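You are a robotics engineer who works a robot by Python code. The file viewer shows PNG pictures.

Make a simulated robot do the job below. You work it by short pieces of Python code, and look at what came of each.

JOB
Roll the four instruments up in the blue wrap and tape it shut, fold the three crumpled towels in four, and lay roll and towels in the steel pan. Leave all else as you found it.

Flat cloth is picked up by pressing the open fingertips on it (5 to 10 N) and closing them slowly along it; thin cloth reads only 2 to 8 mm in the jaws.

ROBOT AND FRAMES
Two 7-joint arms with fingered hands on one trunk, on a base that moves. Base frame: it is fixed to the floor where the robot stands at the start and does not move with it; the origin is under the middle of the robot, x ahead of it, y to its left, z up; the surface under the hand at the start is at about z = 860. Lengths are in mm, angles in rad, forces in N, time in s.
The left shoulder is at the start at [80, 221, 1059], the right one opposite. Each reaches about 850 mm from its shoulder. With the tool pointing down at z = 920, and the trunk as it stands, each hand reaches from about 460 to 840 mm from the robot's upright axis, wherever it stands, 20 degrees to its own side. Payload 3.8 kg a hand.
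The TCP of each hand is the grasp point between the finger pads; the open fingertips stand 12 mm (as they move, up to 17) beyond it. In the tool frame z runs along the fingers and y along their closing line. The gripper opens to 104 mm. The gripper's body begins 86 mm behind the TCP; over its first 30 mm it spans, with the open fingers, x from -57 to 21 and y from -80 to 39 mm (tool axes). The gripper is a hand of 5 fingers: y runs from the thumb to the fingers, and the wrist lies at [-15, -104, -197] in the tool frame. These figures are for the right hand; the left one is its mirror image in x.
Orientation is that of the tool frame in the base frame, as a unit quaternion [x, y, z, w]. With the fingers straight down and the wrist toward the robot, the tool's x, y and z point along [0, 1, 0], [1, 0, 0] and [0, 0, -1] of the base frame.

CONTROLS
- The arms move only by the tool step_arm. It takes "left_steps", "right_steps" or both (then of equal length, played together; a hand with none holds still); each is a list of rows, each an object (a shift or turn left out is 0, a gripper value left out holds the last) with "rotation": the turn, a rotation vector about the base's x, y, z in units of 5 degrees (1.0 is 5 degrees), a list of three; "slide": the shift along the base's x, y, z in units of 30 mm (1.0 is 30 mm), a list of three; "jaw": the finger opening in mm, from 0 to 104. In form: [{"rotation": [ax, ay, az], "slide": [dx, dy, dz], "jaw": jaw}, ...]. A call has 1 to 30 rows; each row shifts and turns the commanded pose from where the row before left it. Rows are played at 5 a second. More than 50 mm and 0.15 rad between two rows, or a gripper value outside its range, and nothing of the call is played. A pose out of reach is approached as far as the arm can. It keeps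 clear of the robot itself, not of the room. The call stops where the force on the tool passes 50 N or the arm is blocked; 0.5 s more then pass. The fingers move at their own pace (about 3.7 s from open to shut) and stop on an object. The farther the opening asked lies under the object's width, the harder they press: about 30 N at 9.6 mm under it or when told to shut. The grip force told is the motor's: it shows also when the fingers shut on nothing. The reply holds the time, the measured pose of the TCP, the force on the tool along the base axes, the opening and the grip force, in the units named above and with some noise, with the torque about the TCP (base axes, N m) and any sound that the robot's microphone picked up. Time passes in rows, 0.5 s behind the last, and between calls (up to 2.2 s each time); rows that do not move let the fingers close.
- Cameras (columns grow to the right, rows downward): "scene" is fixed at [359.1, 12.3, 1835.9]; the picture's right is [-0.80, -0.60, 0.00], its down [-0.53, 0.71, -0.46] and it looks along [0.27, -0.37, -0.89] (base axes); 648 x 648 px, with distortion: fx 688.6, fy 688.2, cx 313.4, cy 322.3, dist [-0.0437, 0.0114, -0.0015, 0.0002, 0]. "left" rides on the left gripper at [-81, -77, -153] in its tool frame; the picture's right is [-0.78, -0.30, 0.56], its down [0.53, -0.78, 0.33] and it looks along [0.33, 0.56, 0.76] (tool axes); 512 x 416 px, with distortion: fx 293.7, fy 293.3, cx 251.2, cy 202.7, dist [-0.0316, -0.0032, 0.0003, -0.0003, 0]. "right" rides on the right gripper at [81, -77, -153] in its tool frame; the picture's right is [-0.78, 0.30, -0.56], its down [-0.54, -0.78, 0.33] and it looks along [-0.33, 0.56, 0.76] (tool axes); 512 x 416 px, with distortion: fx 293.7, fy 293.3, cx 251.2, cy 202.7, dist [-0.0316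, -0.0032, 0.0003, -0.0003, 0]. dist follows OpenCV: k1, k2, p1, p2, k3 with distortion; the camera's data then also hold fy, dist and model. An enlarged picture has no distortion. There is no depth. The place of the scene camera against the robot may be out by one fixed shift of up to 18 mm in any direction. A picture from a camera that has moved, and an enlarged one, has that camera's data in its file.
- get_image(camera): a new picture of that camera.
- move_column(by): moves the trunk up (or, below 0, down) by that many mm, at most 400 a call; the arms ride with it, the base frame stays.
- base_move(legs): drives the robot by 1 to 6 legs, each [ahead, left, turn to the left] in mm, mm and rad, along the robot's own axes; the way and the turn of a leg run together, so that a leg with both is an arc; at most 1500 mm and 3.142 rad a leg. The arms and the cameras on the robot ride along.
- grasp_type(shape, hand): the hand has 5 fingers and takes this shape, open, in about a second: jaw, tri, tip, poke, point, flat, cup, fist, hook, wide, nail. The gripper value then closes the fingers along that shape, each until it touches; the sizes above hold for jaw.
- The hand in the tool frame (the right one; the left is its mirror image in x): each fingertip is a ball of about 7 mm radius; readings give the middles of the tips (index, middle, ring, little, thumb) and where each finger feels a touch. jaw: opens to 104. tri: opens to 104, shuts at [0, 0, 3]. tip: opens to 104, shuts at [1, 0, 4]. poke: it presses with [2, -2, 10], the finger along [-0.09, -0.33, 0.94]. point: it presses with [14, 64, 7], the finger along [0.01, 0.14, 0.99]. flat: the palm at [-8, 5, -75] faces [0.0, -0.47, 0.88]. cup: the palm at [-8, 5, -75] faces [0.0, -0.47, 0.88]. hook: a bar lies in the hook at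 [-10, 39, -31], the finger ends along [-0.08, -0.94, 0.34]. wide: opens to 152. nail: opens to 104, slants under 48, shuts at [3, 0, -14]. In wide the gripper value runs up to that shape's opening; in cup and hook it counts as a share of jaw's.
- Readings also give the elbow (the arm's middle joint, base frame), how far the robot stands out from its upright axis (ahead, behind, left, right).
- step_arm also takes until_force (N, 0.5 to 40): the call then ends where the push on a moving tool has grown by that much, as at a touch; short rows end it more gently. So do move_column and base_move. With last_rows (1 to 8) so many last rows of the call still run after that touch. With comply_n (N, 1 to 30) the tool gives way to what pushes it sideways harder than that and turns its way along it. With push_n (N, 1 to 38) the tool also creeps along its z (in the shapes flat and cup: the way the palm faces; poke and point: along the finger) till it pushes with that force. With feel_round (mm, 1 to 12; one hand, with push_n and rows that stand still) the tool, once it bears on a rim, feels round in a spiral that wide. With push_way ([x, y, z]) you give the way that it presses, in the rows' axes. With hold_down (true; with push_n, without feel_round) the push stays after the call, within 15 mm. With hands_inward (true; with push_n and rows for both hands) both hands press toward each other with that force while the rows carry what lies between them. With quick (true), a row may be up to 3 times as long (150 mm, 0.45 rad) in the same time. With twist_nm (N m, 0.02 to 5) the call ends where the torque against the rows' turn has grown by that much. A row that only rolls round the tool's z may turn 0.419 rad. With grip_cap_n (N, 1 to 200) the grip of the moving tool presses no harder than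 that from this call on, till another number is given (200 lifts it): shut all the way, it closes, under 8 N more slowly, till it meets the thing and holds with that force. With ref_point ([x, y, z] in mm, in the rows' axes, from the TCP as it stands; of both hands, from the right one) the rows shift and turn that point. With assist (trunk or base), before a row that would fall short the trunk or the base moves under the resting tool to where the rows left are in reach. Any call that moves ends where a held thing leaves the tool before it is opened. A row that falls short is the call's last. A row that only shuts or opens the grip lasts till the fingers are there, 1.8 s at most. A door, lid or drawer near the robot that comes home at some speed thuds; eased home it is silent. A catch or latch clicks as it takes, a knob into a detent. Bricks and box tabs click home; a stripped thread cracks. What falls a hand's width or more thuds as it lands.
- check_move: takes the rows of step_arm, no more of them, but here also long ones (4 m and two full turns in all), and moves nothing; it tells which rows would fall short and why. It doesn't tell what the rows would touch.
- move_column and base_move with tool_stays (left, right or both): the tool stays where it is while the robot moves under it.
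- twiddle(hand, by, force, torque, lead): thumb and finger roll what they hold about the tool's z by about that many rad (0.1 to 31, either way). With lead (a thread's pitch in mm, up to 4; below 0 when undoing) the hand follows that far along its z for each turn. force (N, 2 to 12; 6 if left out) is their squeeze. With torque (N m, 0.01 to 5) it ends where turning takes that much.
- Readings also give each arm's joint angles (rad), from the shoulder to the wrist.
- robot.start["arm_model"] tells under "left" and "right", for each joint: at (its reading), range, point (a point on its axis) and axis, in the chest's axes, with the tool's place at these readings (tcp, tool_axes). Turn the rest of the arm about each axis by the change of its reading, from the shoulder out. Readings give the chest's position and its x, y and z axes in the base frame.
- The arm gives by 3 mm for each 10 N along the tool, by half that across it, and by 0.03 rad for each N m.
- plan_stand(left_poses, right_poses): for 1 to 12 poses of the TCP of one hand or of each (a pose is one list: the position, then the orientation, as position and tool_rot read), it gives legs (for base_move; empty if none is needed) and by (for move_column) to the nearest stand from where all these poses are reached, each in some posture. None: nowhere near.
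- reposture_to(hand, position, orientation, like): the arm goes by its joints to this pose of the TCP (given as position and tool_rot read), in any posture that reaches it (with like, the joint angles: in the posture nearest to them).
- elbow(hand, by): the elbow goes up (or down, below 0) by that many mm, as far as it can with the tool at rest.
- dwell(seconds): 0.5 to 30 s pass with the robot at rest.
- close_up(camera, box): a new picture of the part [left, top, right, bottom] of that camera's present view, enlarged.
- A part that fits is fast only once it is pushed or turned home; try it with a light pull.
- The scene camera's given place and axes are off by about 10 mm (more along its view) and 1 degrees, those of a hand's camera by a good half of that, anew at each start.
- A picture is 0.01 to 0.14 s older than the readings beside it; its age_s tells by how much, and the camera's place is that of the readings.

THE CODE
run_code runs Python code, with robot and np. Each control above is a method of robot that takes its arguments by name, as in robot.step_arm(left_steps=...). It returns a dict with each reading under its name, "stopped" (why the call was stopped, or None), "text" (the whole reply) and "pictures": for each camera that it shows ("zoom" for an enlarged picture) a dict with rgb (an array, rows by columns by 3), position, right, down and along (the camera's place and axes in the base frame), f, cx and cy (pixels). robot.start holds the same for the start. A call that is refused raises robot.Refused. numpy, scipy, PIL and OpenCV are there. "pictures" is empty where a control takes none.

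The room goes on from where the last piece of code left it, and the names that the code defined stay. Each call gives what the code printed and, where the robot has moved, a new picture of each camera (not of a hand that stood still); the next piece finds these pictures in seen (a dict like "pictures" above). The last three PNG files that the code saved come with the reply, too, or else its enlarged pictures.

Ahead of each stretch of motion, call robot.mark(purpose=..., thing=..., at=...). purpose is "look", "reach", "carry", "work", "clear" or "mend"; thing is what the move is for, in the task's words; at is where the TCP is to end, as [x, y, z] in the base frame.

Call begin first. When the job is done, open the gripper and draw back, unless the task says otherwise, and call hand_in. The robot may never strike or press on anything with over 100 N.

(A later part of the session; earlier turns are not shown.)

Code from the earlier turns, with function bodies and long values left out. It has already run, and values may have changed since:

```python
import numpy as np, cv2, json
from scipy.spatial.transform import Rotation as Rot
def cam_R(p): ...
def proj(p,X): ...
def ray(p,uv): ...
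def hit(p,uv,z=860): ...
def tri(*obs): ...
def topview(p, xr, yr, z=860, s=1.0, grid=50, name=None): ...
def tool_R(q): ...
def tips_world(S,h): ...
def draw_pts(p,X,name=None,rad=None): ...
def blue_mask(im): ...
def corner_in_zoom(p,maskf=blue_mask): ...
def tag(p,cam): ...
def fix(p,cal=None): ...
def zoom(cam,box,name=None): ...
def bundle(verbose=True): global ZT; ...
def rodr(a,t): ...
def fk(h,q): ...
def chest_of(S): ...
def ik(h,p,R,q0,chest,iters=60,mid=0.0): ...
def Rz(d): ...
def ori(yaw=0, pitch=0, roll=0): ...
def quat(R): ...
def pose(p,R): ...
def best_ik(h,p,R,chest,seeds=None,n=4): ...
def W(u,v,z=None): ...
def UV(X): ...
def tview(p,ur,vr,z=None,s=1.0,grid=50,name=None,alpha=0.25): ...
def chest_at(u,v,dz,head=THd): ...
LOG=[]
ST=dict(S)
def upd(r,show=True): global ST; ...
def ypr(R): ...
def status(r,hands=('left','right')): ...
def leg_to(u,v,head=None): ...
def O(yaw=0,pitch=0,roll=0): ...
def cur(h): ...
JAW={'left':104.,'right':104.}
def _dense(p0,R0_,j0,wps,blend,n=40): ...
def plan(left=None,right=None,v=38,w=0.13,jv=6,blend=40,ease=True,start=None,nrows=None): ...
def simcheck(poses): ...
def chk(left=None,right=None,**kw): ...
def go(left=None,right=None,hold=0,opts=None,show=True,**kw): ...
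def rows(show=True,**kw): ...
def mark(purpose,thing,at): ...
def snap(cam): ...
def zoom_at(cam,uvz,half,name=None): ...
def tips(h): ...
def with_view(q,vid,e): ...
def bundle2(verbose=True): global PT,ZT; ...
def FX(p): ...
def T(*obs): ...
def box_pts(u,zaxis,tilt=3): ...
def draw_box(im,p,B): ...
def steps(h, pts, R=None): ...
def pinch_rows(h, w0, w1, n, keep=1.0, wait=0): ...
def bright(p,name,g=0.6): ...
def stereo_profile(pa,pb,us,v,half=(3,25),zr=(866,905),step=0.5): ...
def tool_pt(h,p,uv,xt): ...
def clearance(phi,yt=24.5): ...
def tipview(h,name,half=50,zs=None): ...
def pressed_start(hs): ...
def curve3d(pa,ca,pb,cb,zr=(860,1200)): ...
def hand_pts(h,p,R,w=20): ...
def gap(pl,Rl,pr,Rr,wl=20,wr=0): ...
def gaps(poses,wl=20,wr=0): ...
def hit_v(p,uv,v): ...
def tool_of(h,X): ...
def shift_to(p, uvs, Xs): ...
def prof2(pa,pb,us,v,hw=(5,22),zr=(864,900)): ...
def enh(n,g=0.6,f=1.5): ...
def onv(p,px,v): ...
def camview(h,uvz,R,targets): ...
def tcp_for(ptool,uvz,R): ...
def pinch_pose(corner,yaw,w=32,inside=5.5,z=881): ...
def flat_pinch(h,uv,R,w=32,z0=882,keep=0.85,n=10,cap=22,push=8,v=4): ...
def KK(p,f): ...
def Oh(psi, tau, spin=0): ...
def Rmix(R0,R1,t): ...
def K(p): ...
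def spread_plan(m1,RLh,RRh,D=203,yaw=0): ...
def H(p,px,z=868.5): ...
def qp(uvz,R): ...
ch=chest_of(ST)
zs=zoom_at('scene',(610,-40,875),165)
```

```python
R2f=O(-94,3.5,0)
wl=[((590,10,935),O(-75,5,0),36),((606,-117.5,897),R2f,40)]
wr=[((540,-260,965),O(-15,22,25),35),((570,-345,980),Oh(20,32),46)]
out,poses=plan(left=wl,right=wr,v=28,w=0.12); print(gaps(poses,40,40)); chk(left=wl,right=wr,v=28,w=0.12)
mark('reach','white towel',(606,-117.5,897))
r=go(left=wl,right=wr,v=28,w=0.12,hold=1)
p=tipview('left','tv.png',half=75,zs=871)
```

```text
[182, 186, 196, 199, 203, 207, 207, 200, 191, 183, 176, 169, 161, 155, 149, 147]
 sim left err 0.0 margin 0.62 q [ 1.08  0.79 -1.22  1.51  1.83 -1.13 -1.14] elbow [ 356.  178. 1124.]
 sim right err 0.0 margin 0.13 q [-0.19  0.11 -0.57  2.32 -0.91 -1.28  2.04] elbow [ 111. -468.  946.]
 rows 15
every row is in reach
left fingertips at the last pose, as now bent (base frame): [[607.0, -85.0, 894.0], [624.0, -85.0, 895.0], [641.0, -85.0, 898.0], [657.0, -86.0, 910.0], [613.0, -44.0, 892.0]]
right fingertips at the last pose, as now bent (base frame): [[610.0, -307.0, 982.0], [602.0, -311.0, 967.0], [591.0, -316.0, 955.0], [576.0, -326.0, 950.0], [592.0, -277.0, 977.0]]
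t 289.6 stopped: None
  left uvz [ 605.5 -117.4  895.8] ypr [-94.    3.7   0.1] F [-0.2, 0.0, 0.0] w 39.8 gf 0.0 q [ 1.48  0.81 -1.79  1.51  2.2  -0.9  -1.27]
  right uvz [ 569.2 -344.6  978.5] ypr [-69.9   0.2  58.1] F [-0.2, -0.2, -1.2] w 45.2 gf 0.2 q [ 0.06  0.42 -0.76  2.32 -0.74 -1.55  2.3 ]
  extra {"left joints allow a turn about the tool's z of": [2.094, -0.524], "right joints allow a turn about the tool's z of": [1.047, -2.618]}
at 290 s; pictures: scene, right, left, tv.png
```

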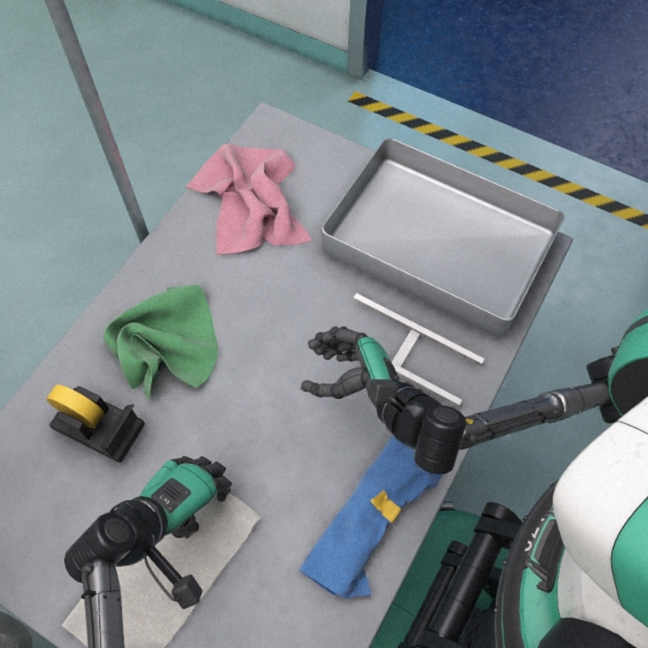

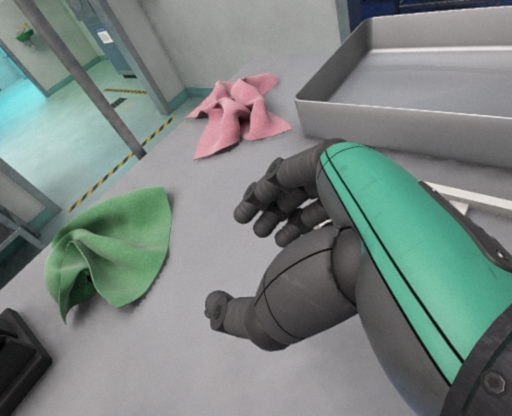

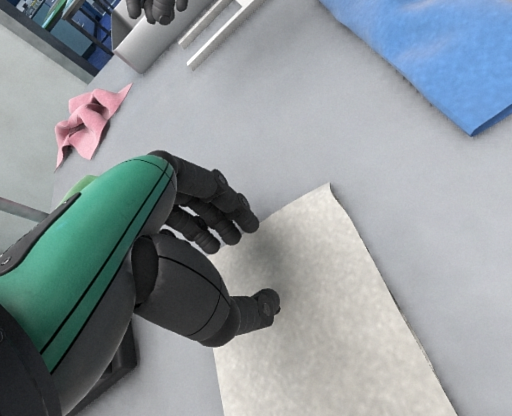

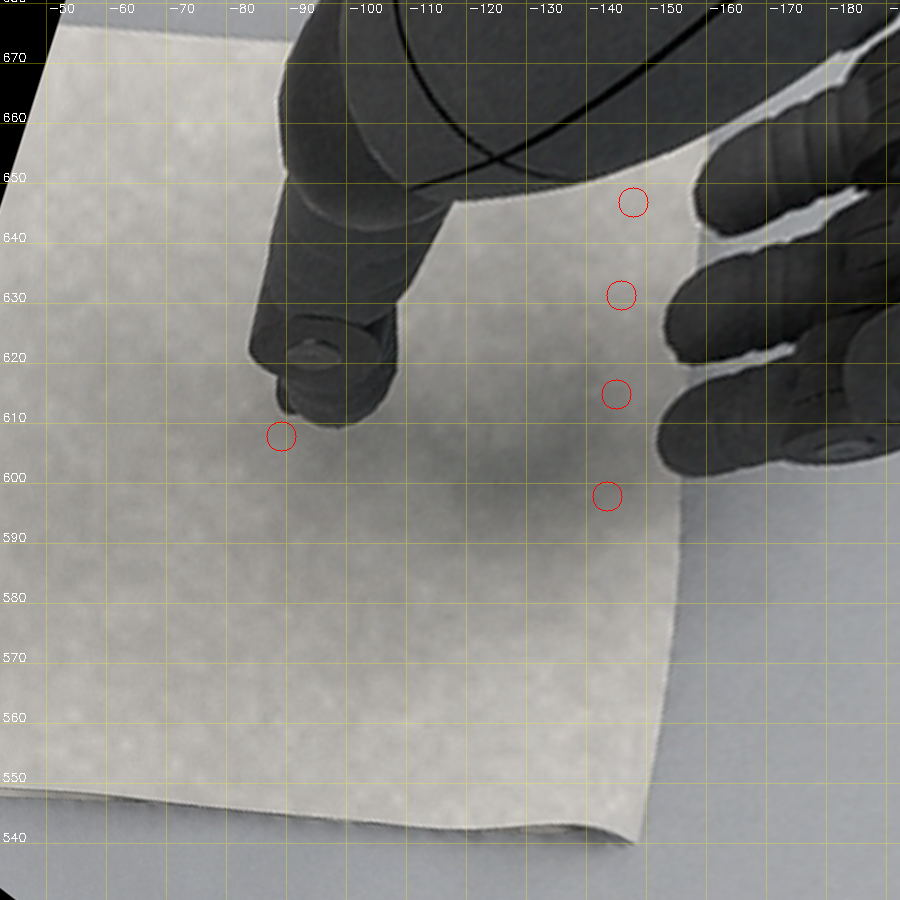

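```python
r=flat_pinch('left',(603,-119.5),R2f,w=40,z0=884,keep=-0.85,n=12)
z=zoom_at('left',(595,-110,878),70,'z.png'); enh('z.png',0.9)
zr=zoom_at('right',(600,-130,878),70,'zr.png')
```

```text
t 294.6 stopped: None
  left uvz [ 604.9 -105.   876.7] ypr [-93.9   3.6  -0. ] F [0.5, -1.0, 9.7] w 6.6 gf 22.7 q [ 1.43  0.82 -1.77  1.48  2.2  -0.9  -1.33]
  extra {"left joints allow a turn about the tool's z of": [2.094, -0.524]}
[None, None, None, None, [-1.1, -12.7, 12.5]] [[-8.0, 12.2, 4.3], [11.0, 7.5, 3.1], [28.7, 5.8, 0.6], [42.8, 6.9, -11.7], [-2.9, 0.0, -1.2]]
at 295 s; pictures: scene, left, z.png, zr.png
```

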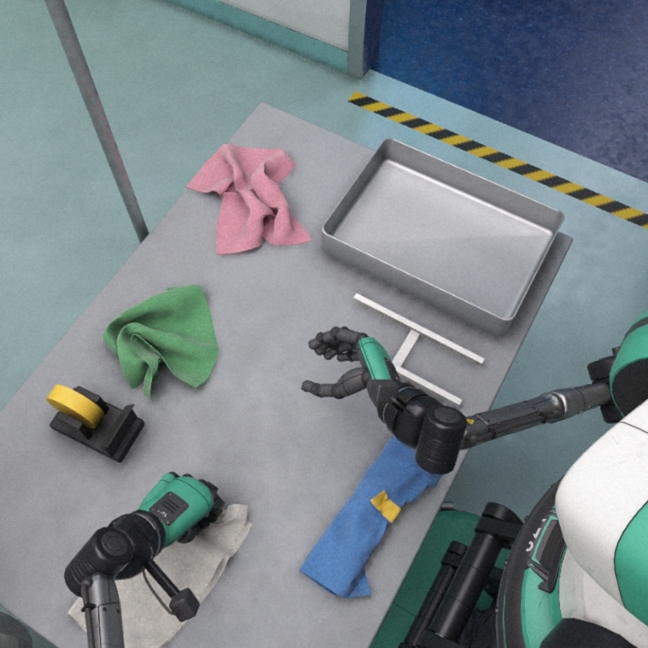

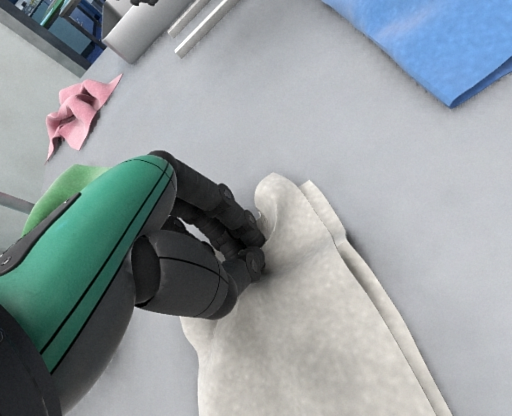

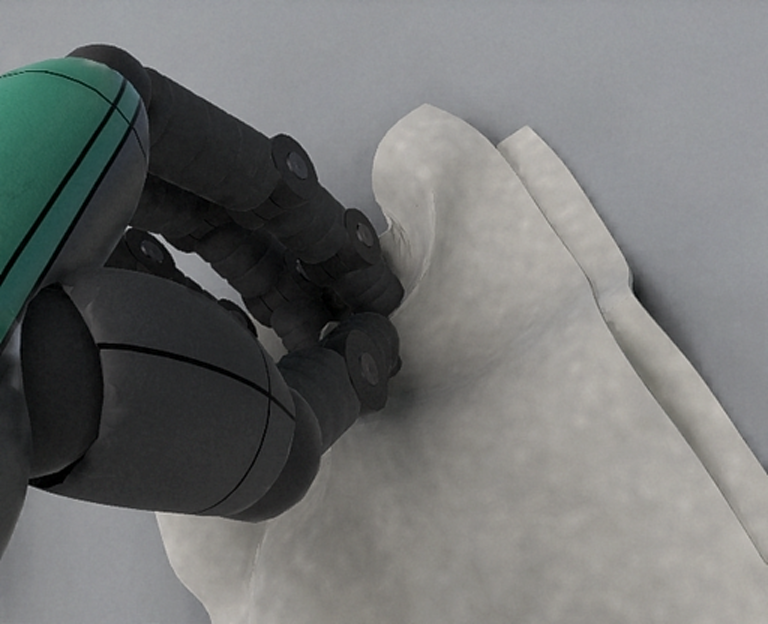

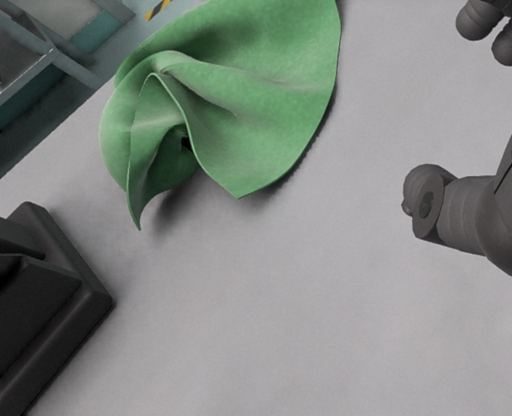

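```python
mark('work','white towel',(606,-92,925))
r=go(left=[((605,-103,893),R2f),((606,-90,925),O(-94,6,0))],v=[6,10],blend=8,start=pressed_start(['left']),hold=1)
z=zoom_at('left',(590,-100,895),85,'z.png'); enh('z.png',0.9)
zs=zoom_at('scene',(610,-40,875),165,'zs.png')
```

```text
t 296.6 stopped: None
  left uvz [605.8 -88.7 924.5] ypr [-93.8   5.8  -0.2] F [-0.1, 0.2, -0.4] w 2.7 gf 21.8 q [ 1.47  0.9  -1.7   1.53  2.23 -0.99 -1.31]
  extra {"left joints allow a turn about the tool's z of": [2.094, -0.698]}
at 297 s; pictures: scene, left, z.png, zs.png
```

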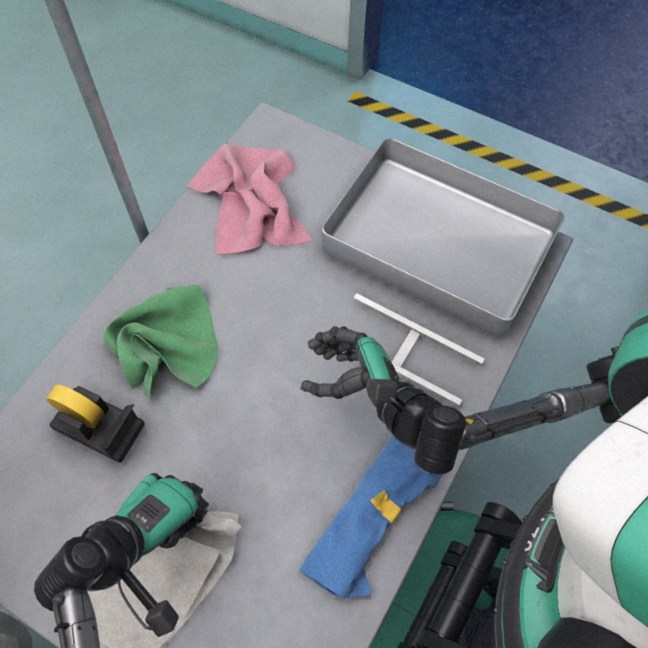

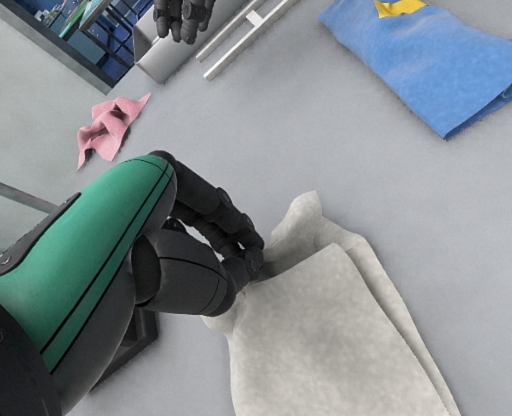

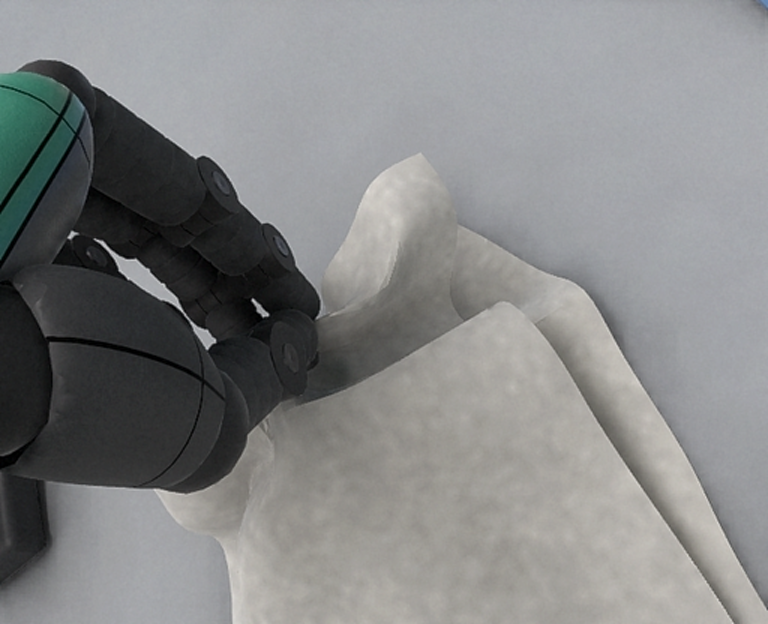

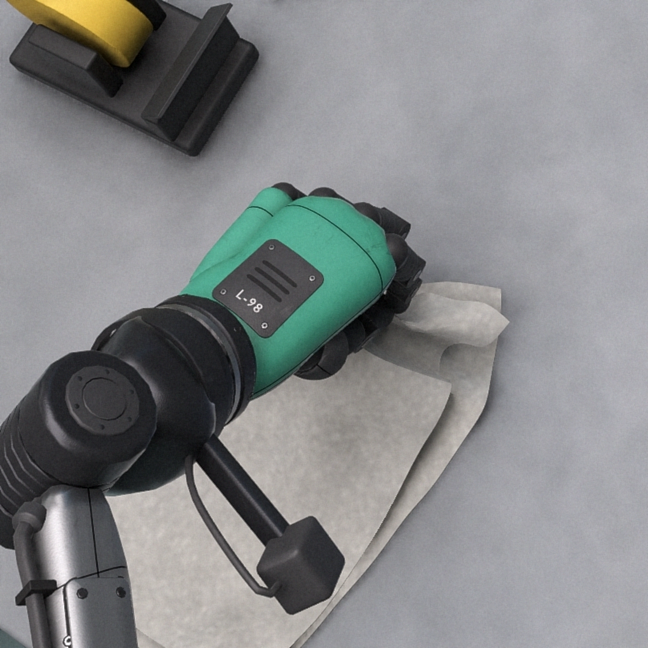

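```python
zs2=zoom('scene',[165,470,273,578],'zs2.png')
tview(zs,(500,720),(-190,150),z=868.5,s=2.6,grid=20,name='tw.png',alpha=0.15)
pl=snap('left'); tview(pl,(500,720),(-190,60),z=868.5,s=3,grid=20,name='tl.png',alpha=0.15)
```

```text
at 297 s; pictures: zs2.png, tw.png, tl.png
```

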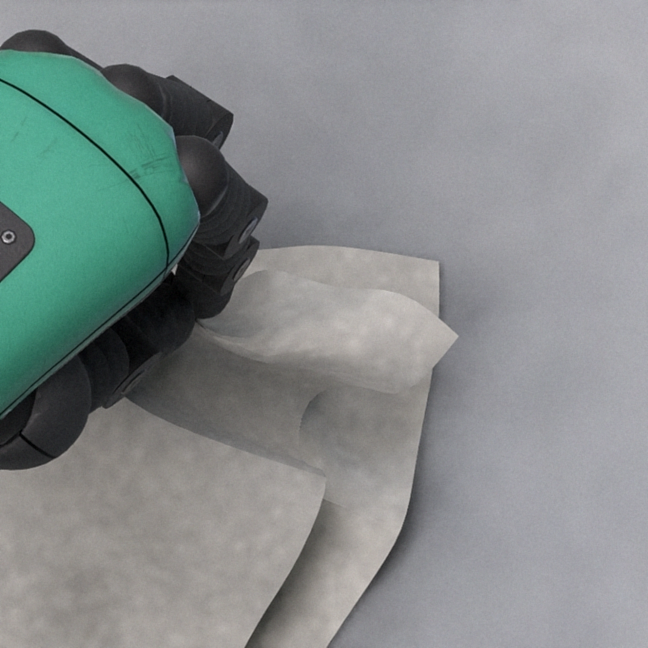

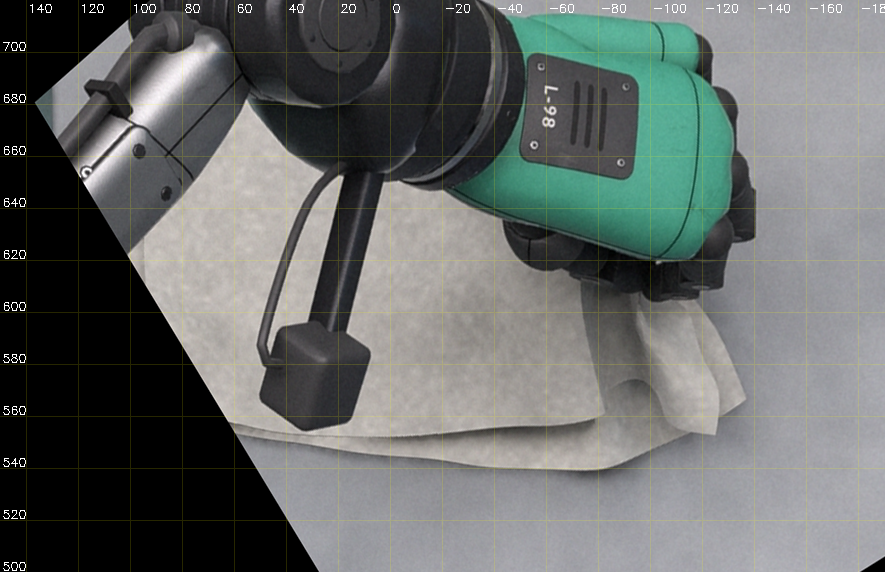

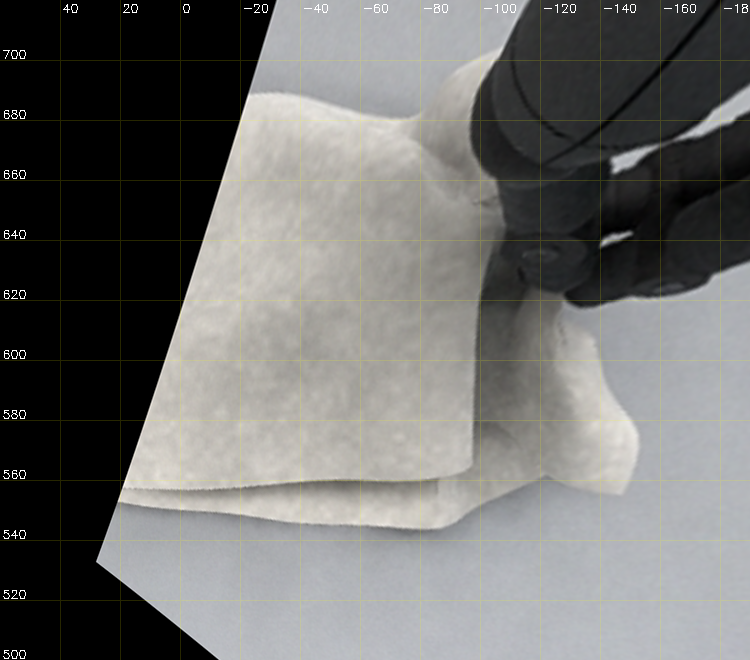

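```python
mark('work','white towel',(607,-62,962))
r=go(left=[((607,-62,962),O(-94,12,0))],v=10,hold=2)
z=zoom_at('left',(590,-80,905),95,'z.png'); enh('z.png',0.9)
zs2=zoom('scene',[140,470,273,603],'zs2.png')
```

```text
t 298.9 stopped: None
  left uvz [606.8 -62.1 962.1] ypr [-94.3  12.1   0.3] F [0.3, 0.2, -0.2] w 2.7 gf 22.0 q [ 1.48  0.99 -1.65  1.52  2.36 -1.08 -1.42]
  extra {'left_mean force': [0.14, -0.03, -0.3], 'right_mean force': [-0.29, -0.52, -1.21], "left joints allow a turn about the tool's z of": [2.094, -0.873]}
at 299 s; pictures: scene, left, z.png, zs2.png
```

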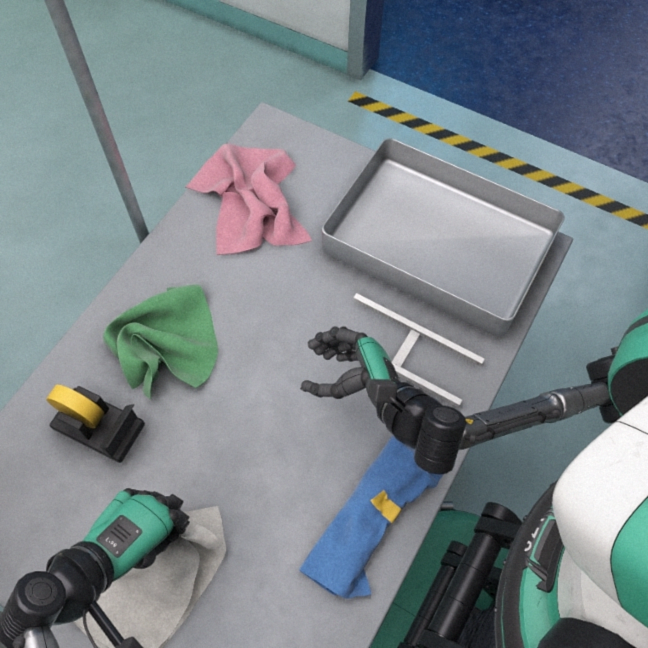

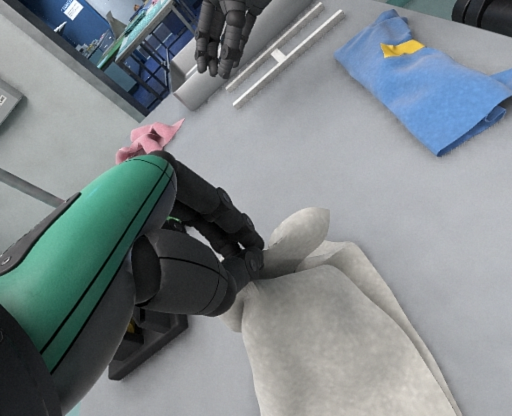

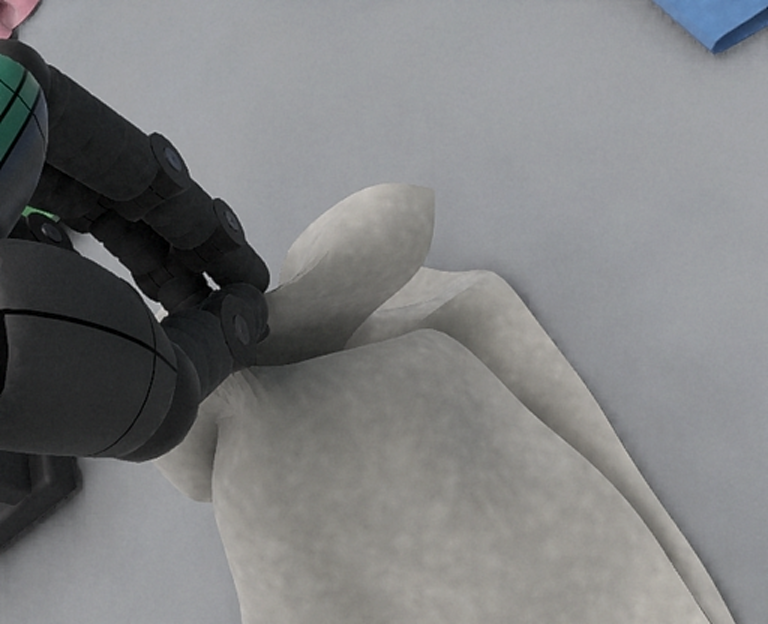

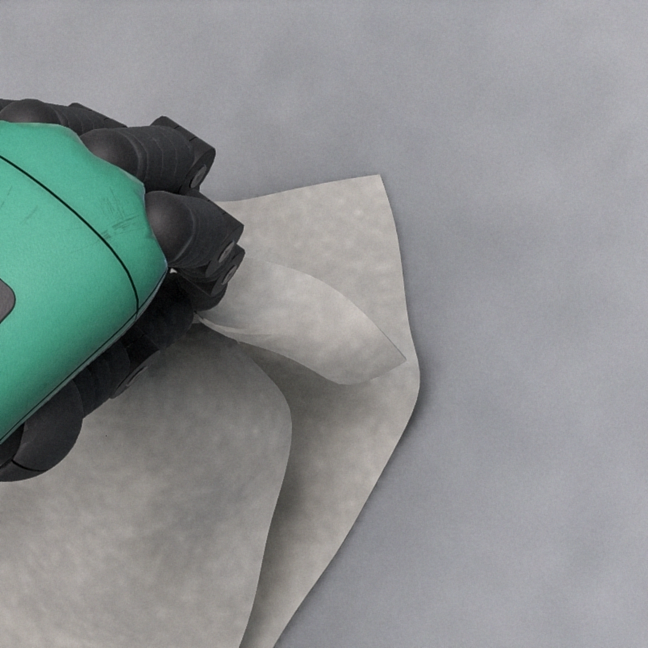

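```python
le=[K(p) for p in [(735,620),(650,480),(590,385),(530,310),(495,274),(470,270),(420,267),(380,262),(300,255)]]
print(curve3d(zs2,[(290,620),(340,540),(390,455),(415,405),(420,370),(408,320),(400,250),(381,177)],z,le,zr=(860,980)))
print('T corner',T((zs2,(406,360)),(z,K((434,190)))))
for z_ in [868,890,910,930]: print(z_,UV(hit(fix(zs2),(381,177),z_)).round(),UV(hit(fix(zs2),(225,202),z_)).round())
```

```text
[[ 550.   -17.7  860.     9.5]
 [ 550.3  -42.2  860.     7. ]
 [ 551.3  -68.3  860.     8.3]
 [ 553.   -83.3  860.     8.4]
 [ 557.2  -92.   860.     3. ]
 [ 567.6 -101.5  863.     0.2]
 [ 581.6 -117.   860.     2.8]
 [ 598.6 -131.6  860.     1.5]]
T corner (array([550.9, -87.3, 926.7]), array([2.2, 2.2]))
868 [ 597. -131.  868.] [ 632. -101.  868.]
890 [ 591. -128.  890.] [626. -99. 890.]
910 [ 587. -126.  910.] [620. -97. 910.]
930 [ 582. -123.  930.] [615. -95. 930.]
at 299 s; pictures: none, as the robot has not moved
```

```python
mark('mend','white towel',(604,-106,884))
wl=[((606,-92,925),O(-94,6,0)),((604,-107,893),R2f),((604,-107,883),R2f)]
wr=[((560,-325,972),O(-10,15,30),40),((550,-300,955),O(50,15,0),34),((548,-290,948),O(68,12,0),34)]
out,poses=plan(left=wl,right=wr,v=[14,12,5],w=0.14); print(gaps(poses,2,40)); chk(left=wl,right=wr,v=[14,12,8],w=0.14)
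r=go(left=wl,right=wr,v=[14,12,8],w=0.14,blend=10)
d_=np.array([np.cos(np.radians(-94)),np.sin(np.radians(-94)),0]); q_=np.array([604,-107,882.5])
pts=[(q_+d_*(w-2)/2,w) for w in [8,14,20,26,32]]; e=pts[-1][0]
pts+=[(e,None),(e+[0,0,6],None),(e+[4,2,18],None),(e+[10,4,30],None)]
r=rows(left_steps=steps('left',pts))
z=zoom_at('left',(590,-110,875),95,'z.png'); enh('z.png',0.9)
zr=zoom_at('right',(595,-140,875),90,'zr.png'); enh('zr.png',0.9)
```

```text
[206, 204, 202, 200, 198, 195, 193, 190, 188, 179, 170, 161, 153, 145, 138, 132, 125, 119, 114, 111, 109]
 sim left err 0.0 margin 0.57 q [ 0.96  0.77 -1.08  1.5   1.75 -1.19 -1.17] elbow [ 345.  175. 1103.]
 sim right err 0.0 margin 0.08 q [ 0.8   0.98 -0.99  2.07  1.37 -0.82 -0.33] elbow [ 296. -680. 1109.]
 rows 19
every row is in reach
left fingertips at the last pose, as now bent (base frame): [[607.0, -66.0, 879.0], [622.0, -60.0, 882.0], [639.0, -56.0, 882.0], [654.0, -58.0, 895.0], [610.0, -55.0, 884.0]]
right fingertips at the last pose, as now bent (base frame): [[574.0, -211.0, 951.0], [590.0, -216.0, 951.0], [606.0, -222.0, 955.0], [620.0, -225.0, 967.0], [562.0, -270.0, 939.0]]
t 303.2 stopped: None
  left uvz [ 604.2 -107.3  883.3] ypr [-93.9   3.7  -0.3] F [-0.3, -0.3, 1.5] w 2.7 gf 21.9 q [ 1.43  0.82 -1.75  1.49  2.18 -0.91 -1.3 ]
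  right uvz [ 548.  -289.3  948.4] ypr [67.9 11.9  0.1] F [0.0, -0.3, -0.3] w 34.7 gf 0.1 q [ 0.95  1.02 -1.17  2.07  1.41 -0.74 -0.3 ]
  extra {"left joints allow a turn about the tool's z of": [2.094, -0.524], "right joints allow a turn about the tool's z of": [1.92, -2.967]}
t 305.3 stopped: None
  left uvz [ 612.6 -117.6  912.1] ypr [-93.9   3.7  -0.3] F [0.1, 0.3, -0.3] w 33.9 gf 0.0 q [ 1.5   0.8  -1.76  1.5   2.2  -0.94 -1.26]
  extra {"left joints allow a turn about the tool's z of": [2.094, -0.524]}
at 305 s; pictures: scene, right, left, z.png, zr.png
```

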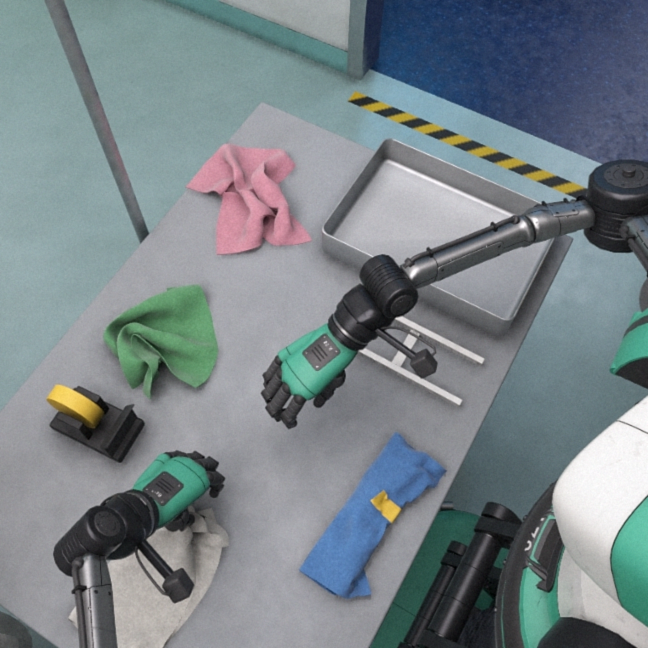

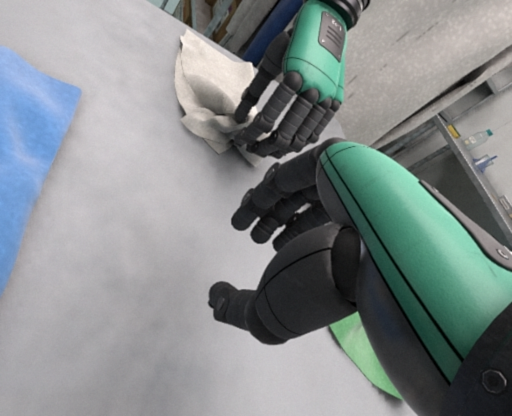

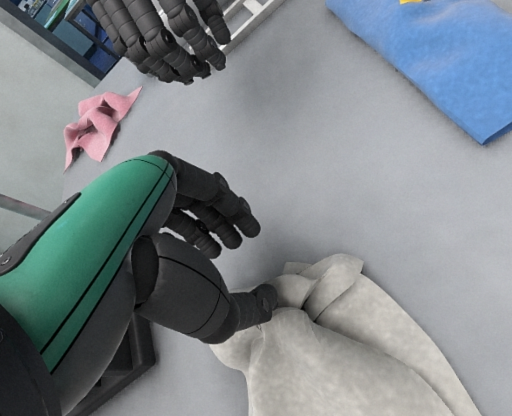

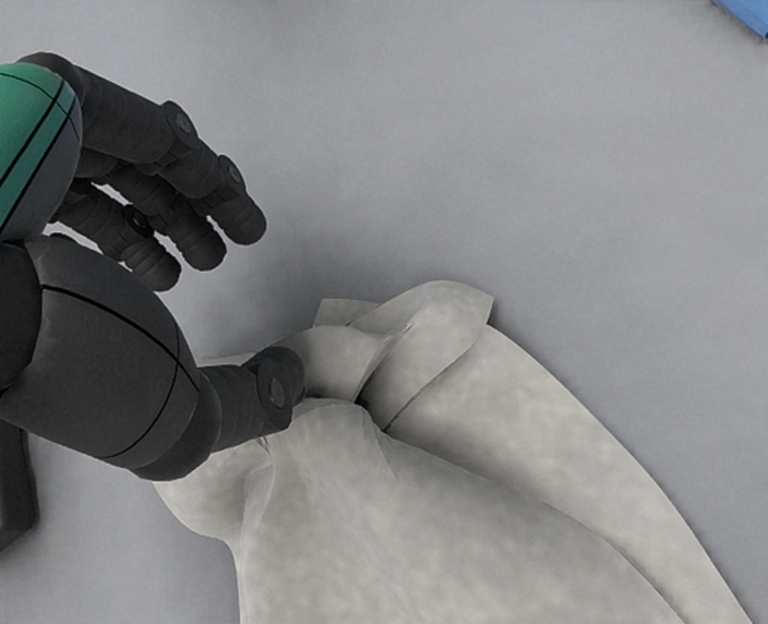

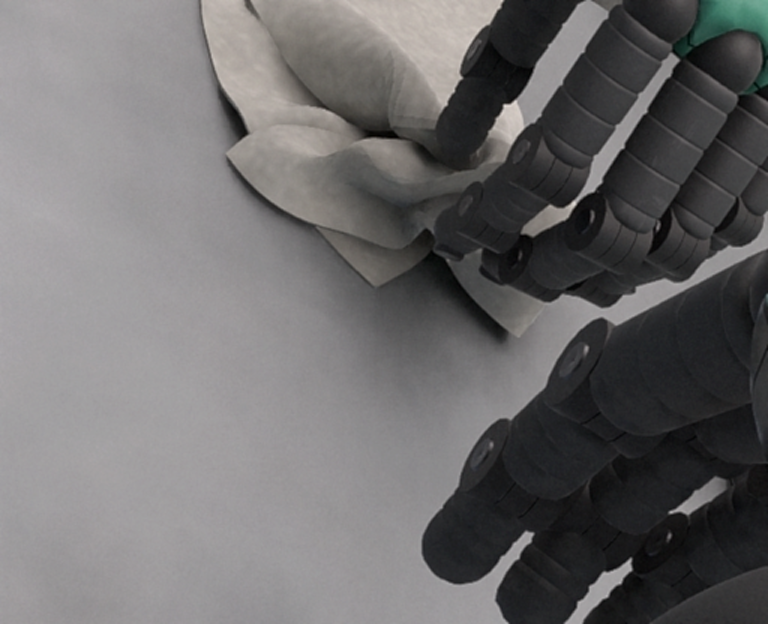

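```python
r=upd(robot.get_image(camera='scene'),show=False)
print(UV(cur('left')[0]).round(1),UV(cur('right')[0]).round(1),JAW)
zs=zoom_at('scene',(610,-30,875),165,'zs.png')
zr=zoom('right',[160,10,340,185],'zr.png'); enh('zr.png',0.85,1.7)
pl=snap('left'); tview(pl,(500,720),(-190,60),z=872,s=3,grid=20,name='tl.png',alpha=0.15)
```

```text
[ 612.6 -117.6  912.1] [ 548.  -289.8  948.3] {'left': 32.0, 'right': 34.0}
at 305 s; pictures: zs.png, zr.png, tl.png
```

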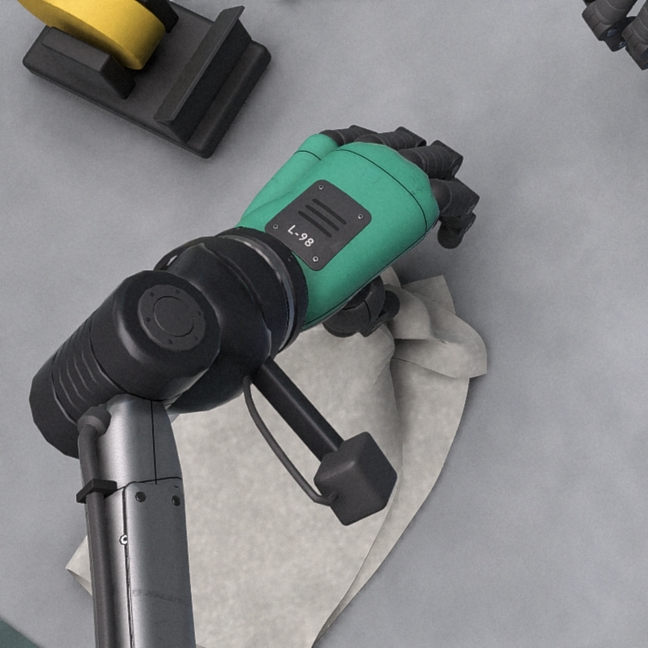

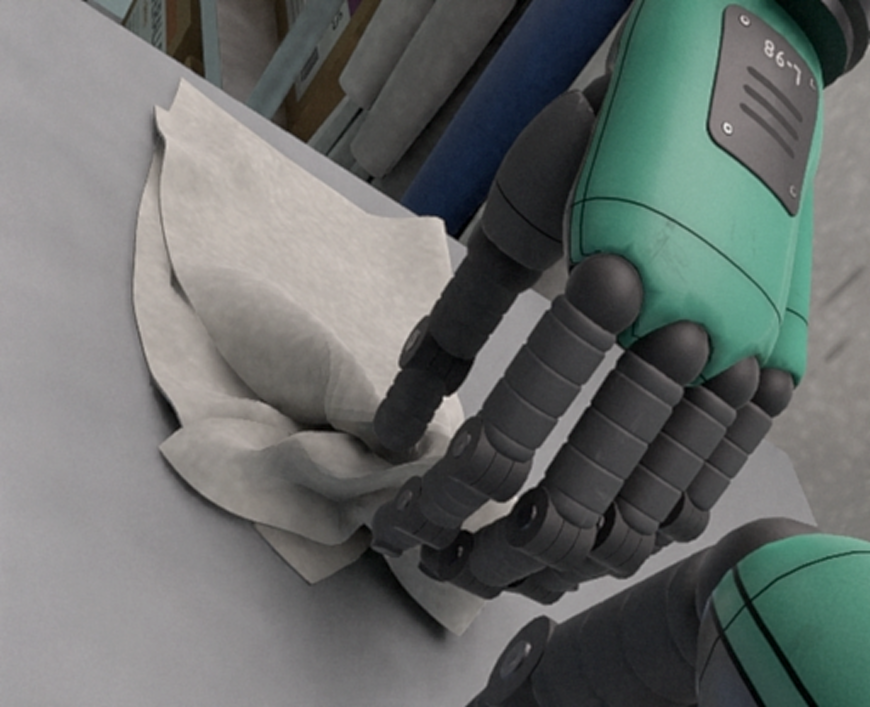

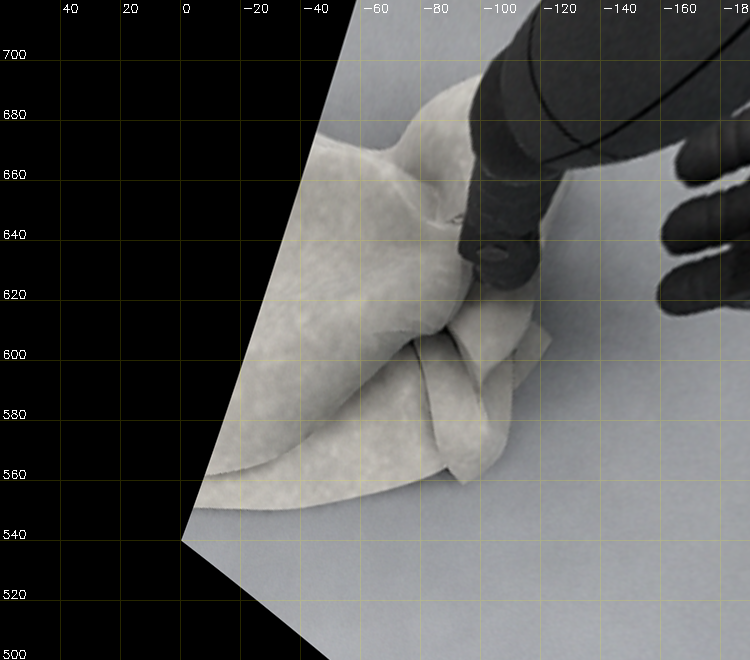

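```python
Rw=O(-45,4.5,0)
wl=[((605,-20,930),O(-72,5,0),32),((598,75,899),Rw,32)]
wr=[((555,-305,962),O(5,12,25),40),((560,-320,975),Oh(20,26),46)]
out,poses=plan(left=wl,right=wr,v=25,w=0.14); print(min(gaps(poses,32,40))); chk(left=wl,right=wr,v=25,w=0.14)
mark('mend','white towel',(598,75,899))
r=go(left=wl,right=wr,v=25,w=0.14,hold=1)
p=tipview('left','tv.png',half=60,zs=871)
z=zoom_at('left',(585,85,872),60,'z.png'); enh('z.png',0.9)
```

```text
91
 sim left err 0.0 margin 0.71 q [ 0.83  1.37 -1.11  1.8   1.76 -0.64 -0.61] elbow [ 226.  271. 1184.]
 sim right err 0.0 margin 0.09 q [-0.21  0.15 -0.67  2.28 -1.05 -1.24  2.25] elbow [ 105. -479.  947.]
 rows 19
every row is in reach
left fingertips at the last pose, as now bent (base frame): [[603.0, 107.0, 897.0], [614.0, 120.0, 897.0], [625.0, 133.0, 901.0], [635.0, 144.0, 913.0], [571.0, 142.0, 894.0]]
right fingertips at the last pose, as now bent (base frame): [[602.0, -291.0, 979.0], [594.0, -293.0, 964.0], [585.0, -299.0, 950.0], [570.0, -308.0, 942.0], [577.0, -247.0, 974.0]]
t 309.6 stopped: None
  left uvz [597.5  75.3 898.5] ypr [-45.    4.4  -0. ] F [0.0, 0.0, -0.2] w 33.5 gf 0.0 q [ 1.5   1.39 -1.85  1.8   1.9  -0.53 -0.66]
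  right uvz [ 559.7 -319.5  974.1] ypr [-69.9   0.2  63.7] F [-0.2, -0.3, -1.4] w 44.9 gf 0.0 q [ 0.03  0.4  -0.85  2.28 -0.9  -1.5   2.42]
  extra {"left joints allow a turn about the tool's z of": [2.618, 0.0], "right joints allow a turn about the tool's z of": [1.047, -2.967]}
at 310 s; pictures: scene, right, left, tv.png, z.png
```

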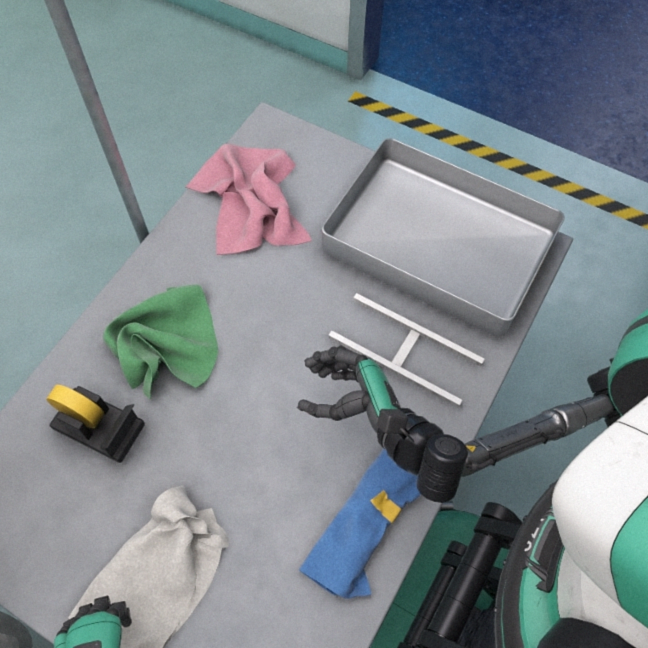

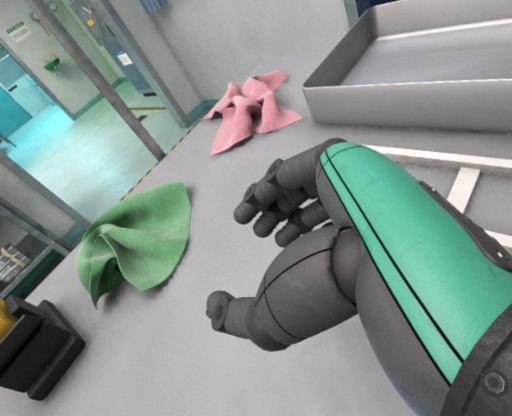

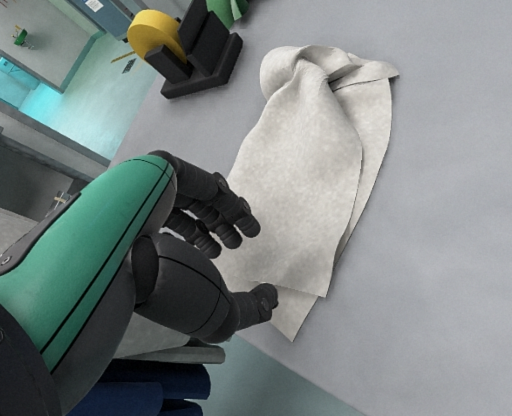

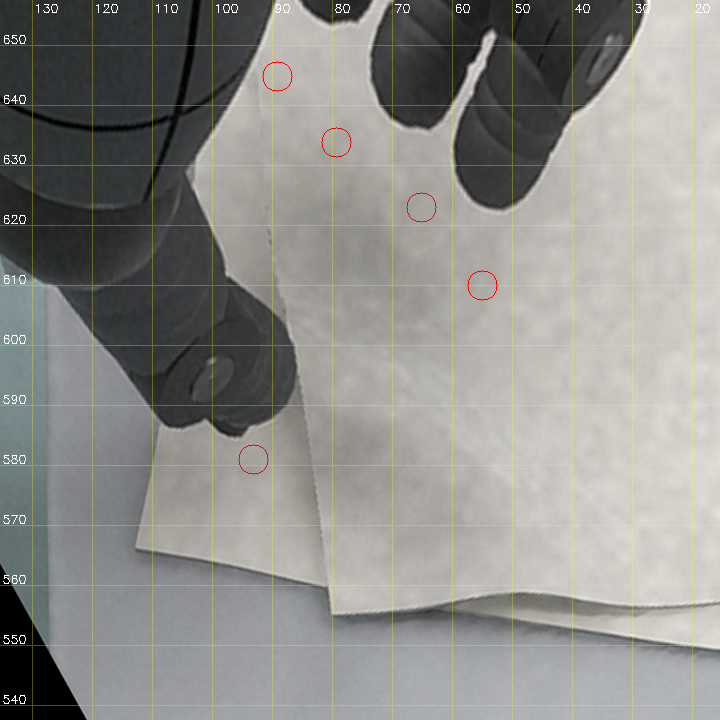

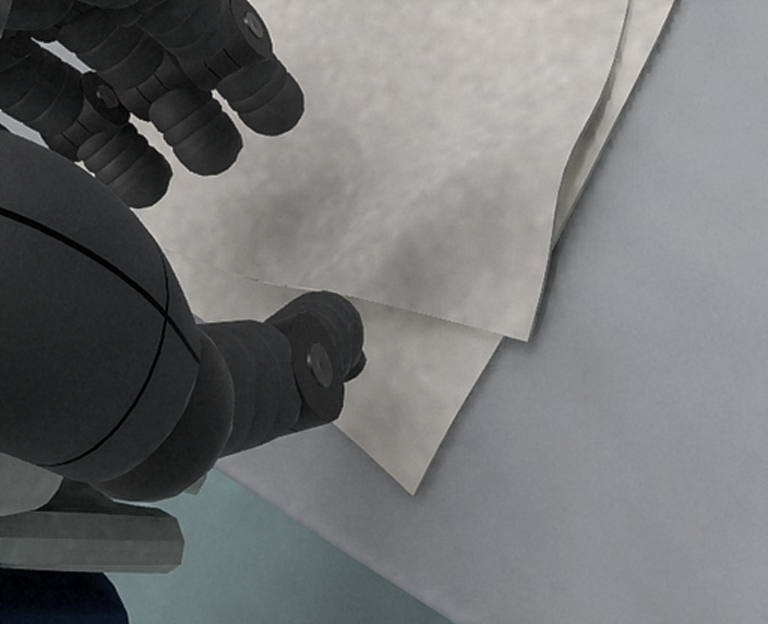

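```python
Rw=O(-41,4.5,0)
r=go(left=[((580,62,890),Rw,32)],v=10,show=False)
r=flat_pinch('left',(578.8,60.5),Rw,w=32,z0=884)
z=zoom_at('left',(588,52,875),55,'z.png'); enh('z.png',0.9)
```

```text
t 314.8 stopped: None
  left uvz [590.4  51.2 876.3] ypr [-41.1   4.7   0.1] F [-1.6, 0.1, 8.1] w 7.4 gf 22.1 q [ 1.47  1.36 -1.89  1.86  1.66 -0.42 -0.38]
  extra {"left joints allow a turn about the tool's z of": [0.0, 0.0]}
[None, None, None, None, [-1.1, -12.7, 12.5]] [[-5.3, 10.0, 3.0], [10.7, 9.9, 4.0], [28.4, 6.2, -0.2], [42.9, 8.2, -11.8], [-1.0, -2.4, 0.3]]
at 315 s; pictures: scene, left, z.png
```

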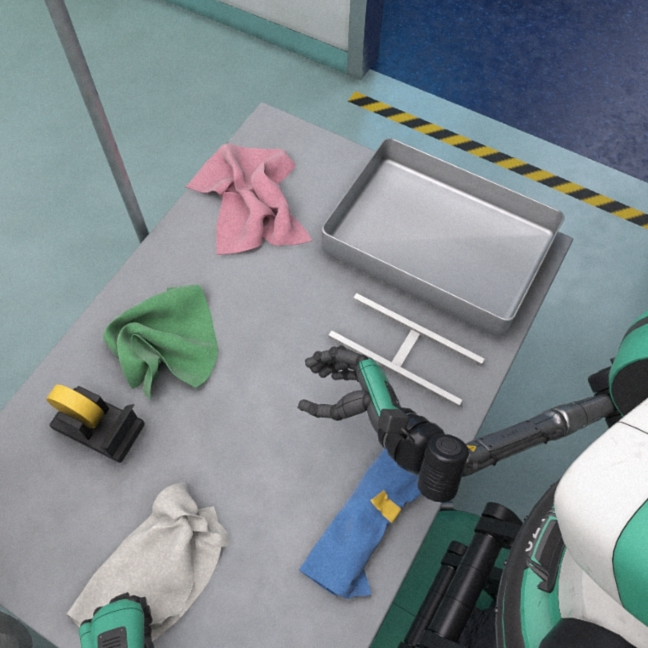

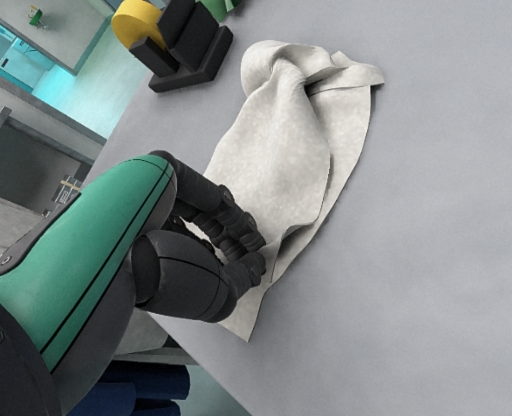

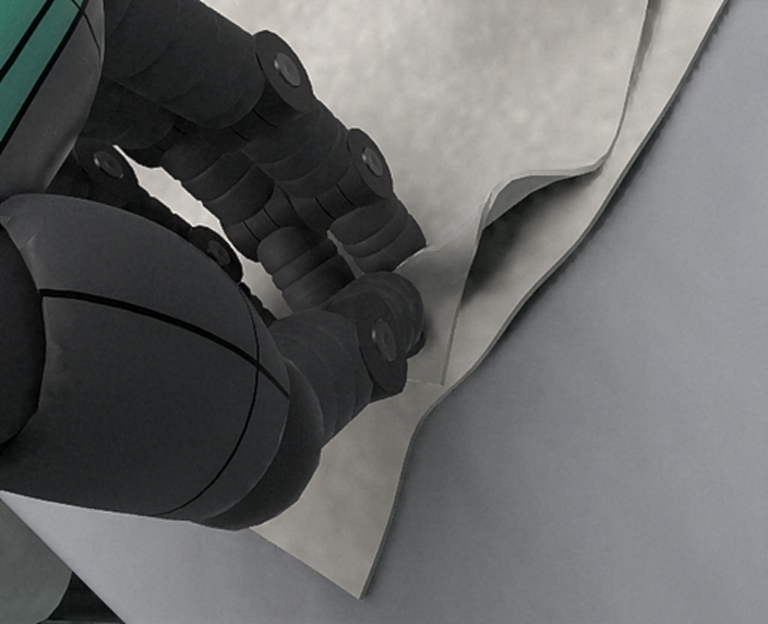

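```python
wl=[((590,50,905),O(-41,6,0)),((600,25,1110),O(-25,22,0)),((618,-60,1185),O(-5,28,0)),((640,-205,1160),O(16,32,0))]
out,poses=plan(left=wl,v=[8,28,25,22],start=pressed_start(['left'])); print(min(gaps(poses,2,46))); chk(left=wl,v=[8,28,25,22],start=pressed_start(['left']))
mark('mend','white towel',(640,-205,1160))
r=go(left=wl,v=[8,28,25,22],blend=30,start=pressed_start(['left']),hold=6)
zs=zoom_at('scene',(630,-195,930),140,'zs.png')
pr=snap('right'); bright(pr,'r.png',0.8)
```

```text
76
 sim left err 0.0 margin 0.11 q [ 1.68  0.43 -1.5   2.04  0.45 -1.89  1.63] elbow [ 435.   84. 1250.]
 rows 24
every row is in reach
left fingertips at the last pose, as now bent (base frame): [[666.0, -150.0, 1162.0], [660.0, -136.0, 1162.0], [649.0, -121.0, 1162.0], [639.0, -109.0, 1173.0], [653.0, -151.0, 1158.0]]
t 321.4 stopped: None
  left uvz [ 640.2 -204.8 1159.5] ypr [15.9 31.6  0.1] F [0.3, 0.2, -0.6] w 3.5 gf 22.0 q [ 1.81  0.43 -1.61  2.04  0.56 -1.84  1.73]
  extra {'left_mean force': [0.3, 0.31, -0.65], 'right_mean force': [-0.45, -0.43, -1.27], "left joints allow a turn about the tool's z of": [4.538, -1.222]}
at 322 s; pictures: scene, left, zs.png, r.png
```

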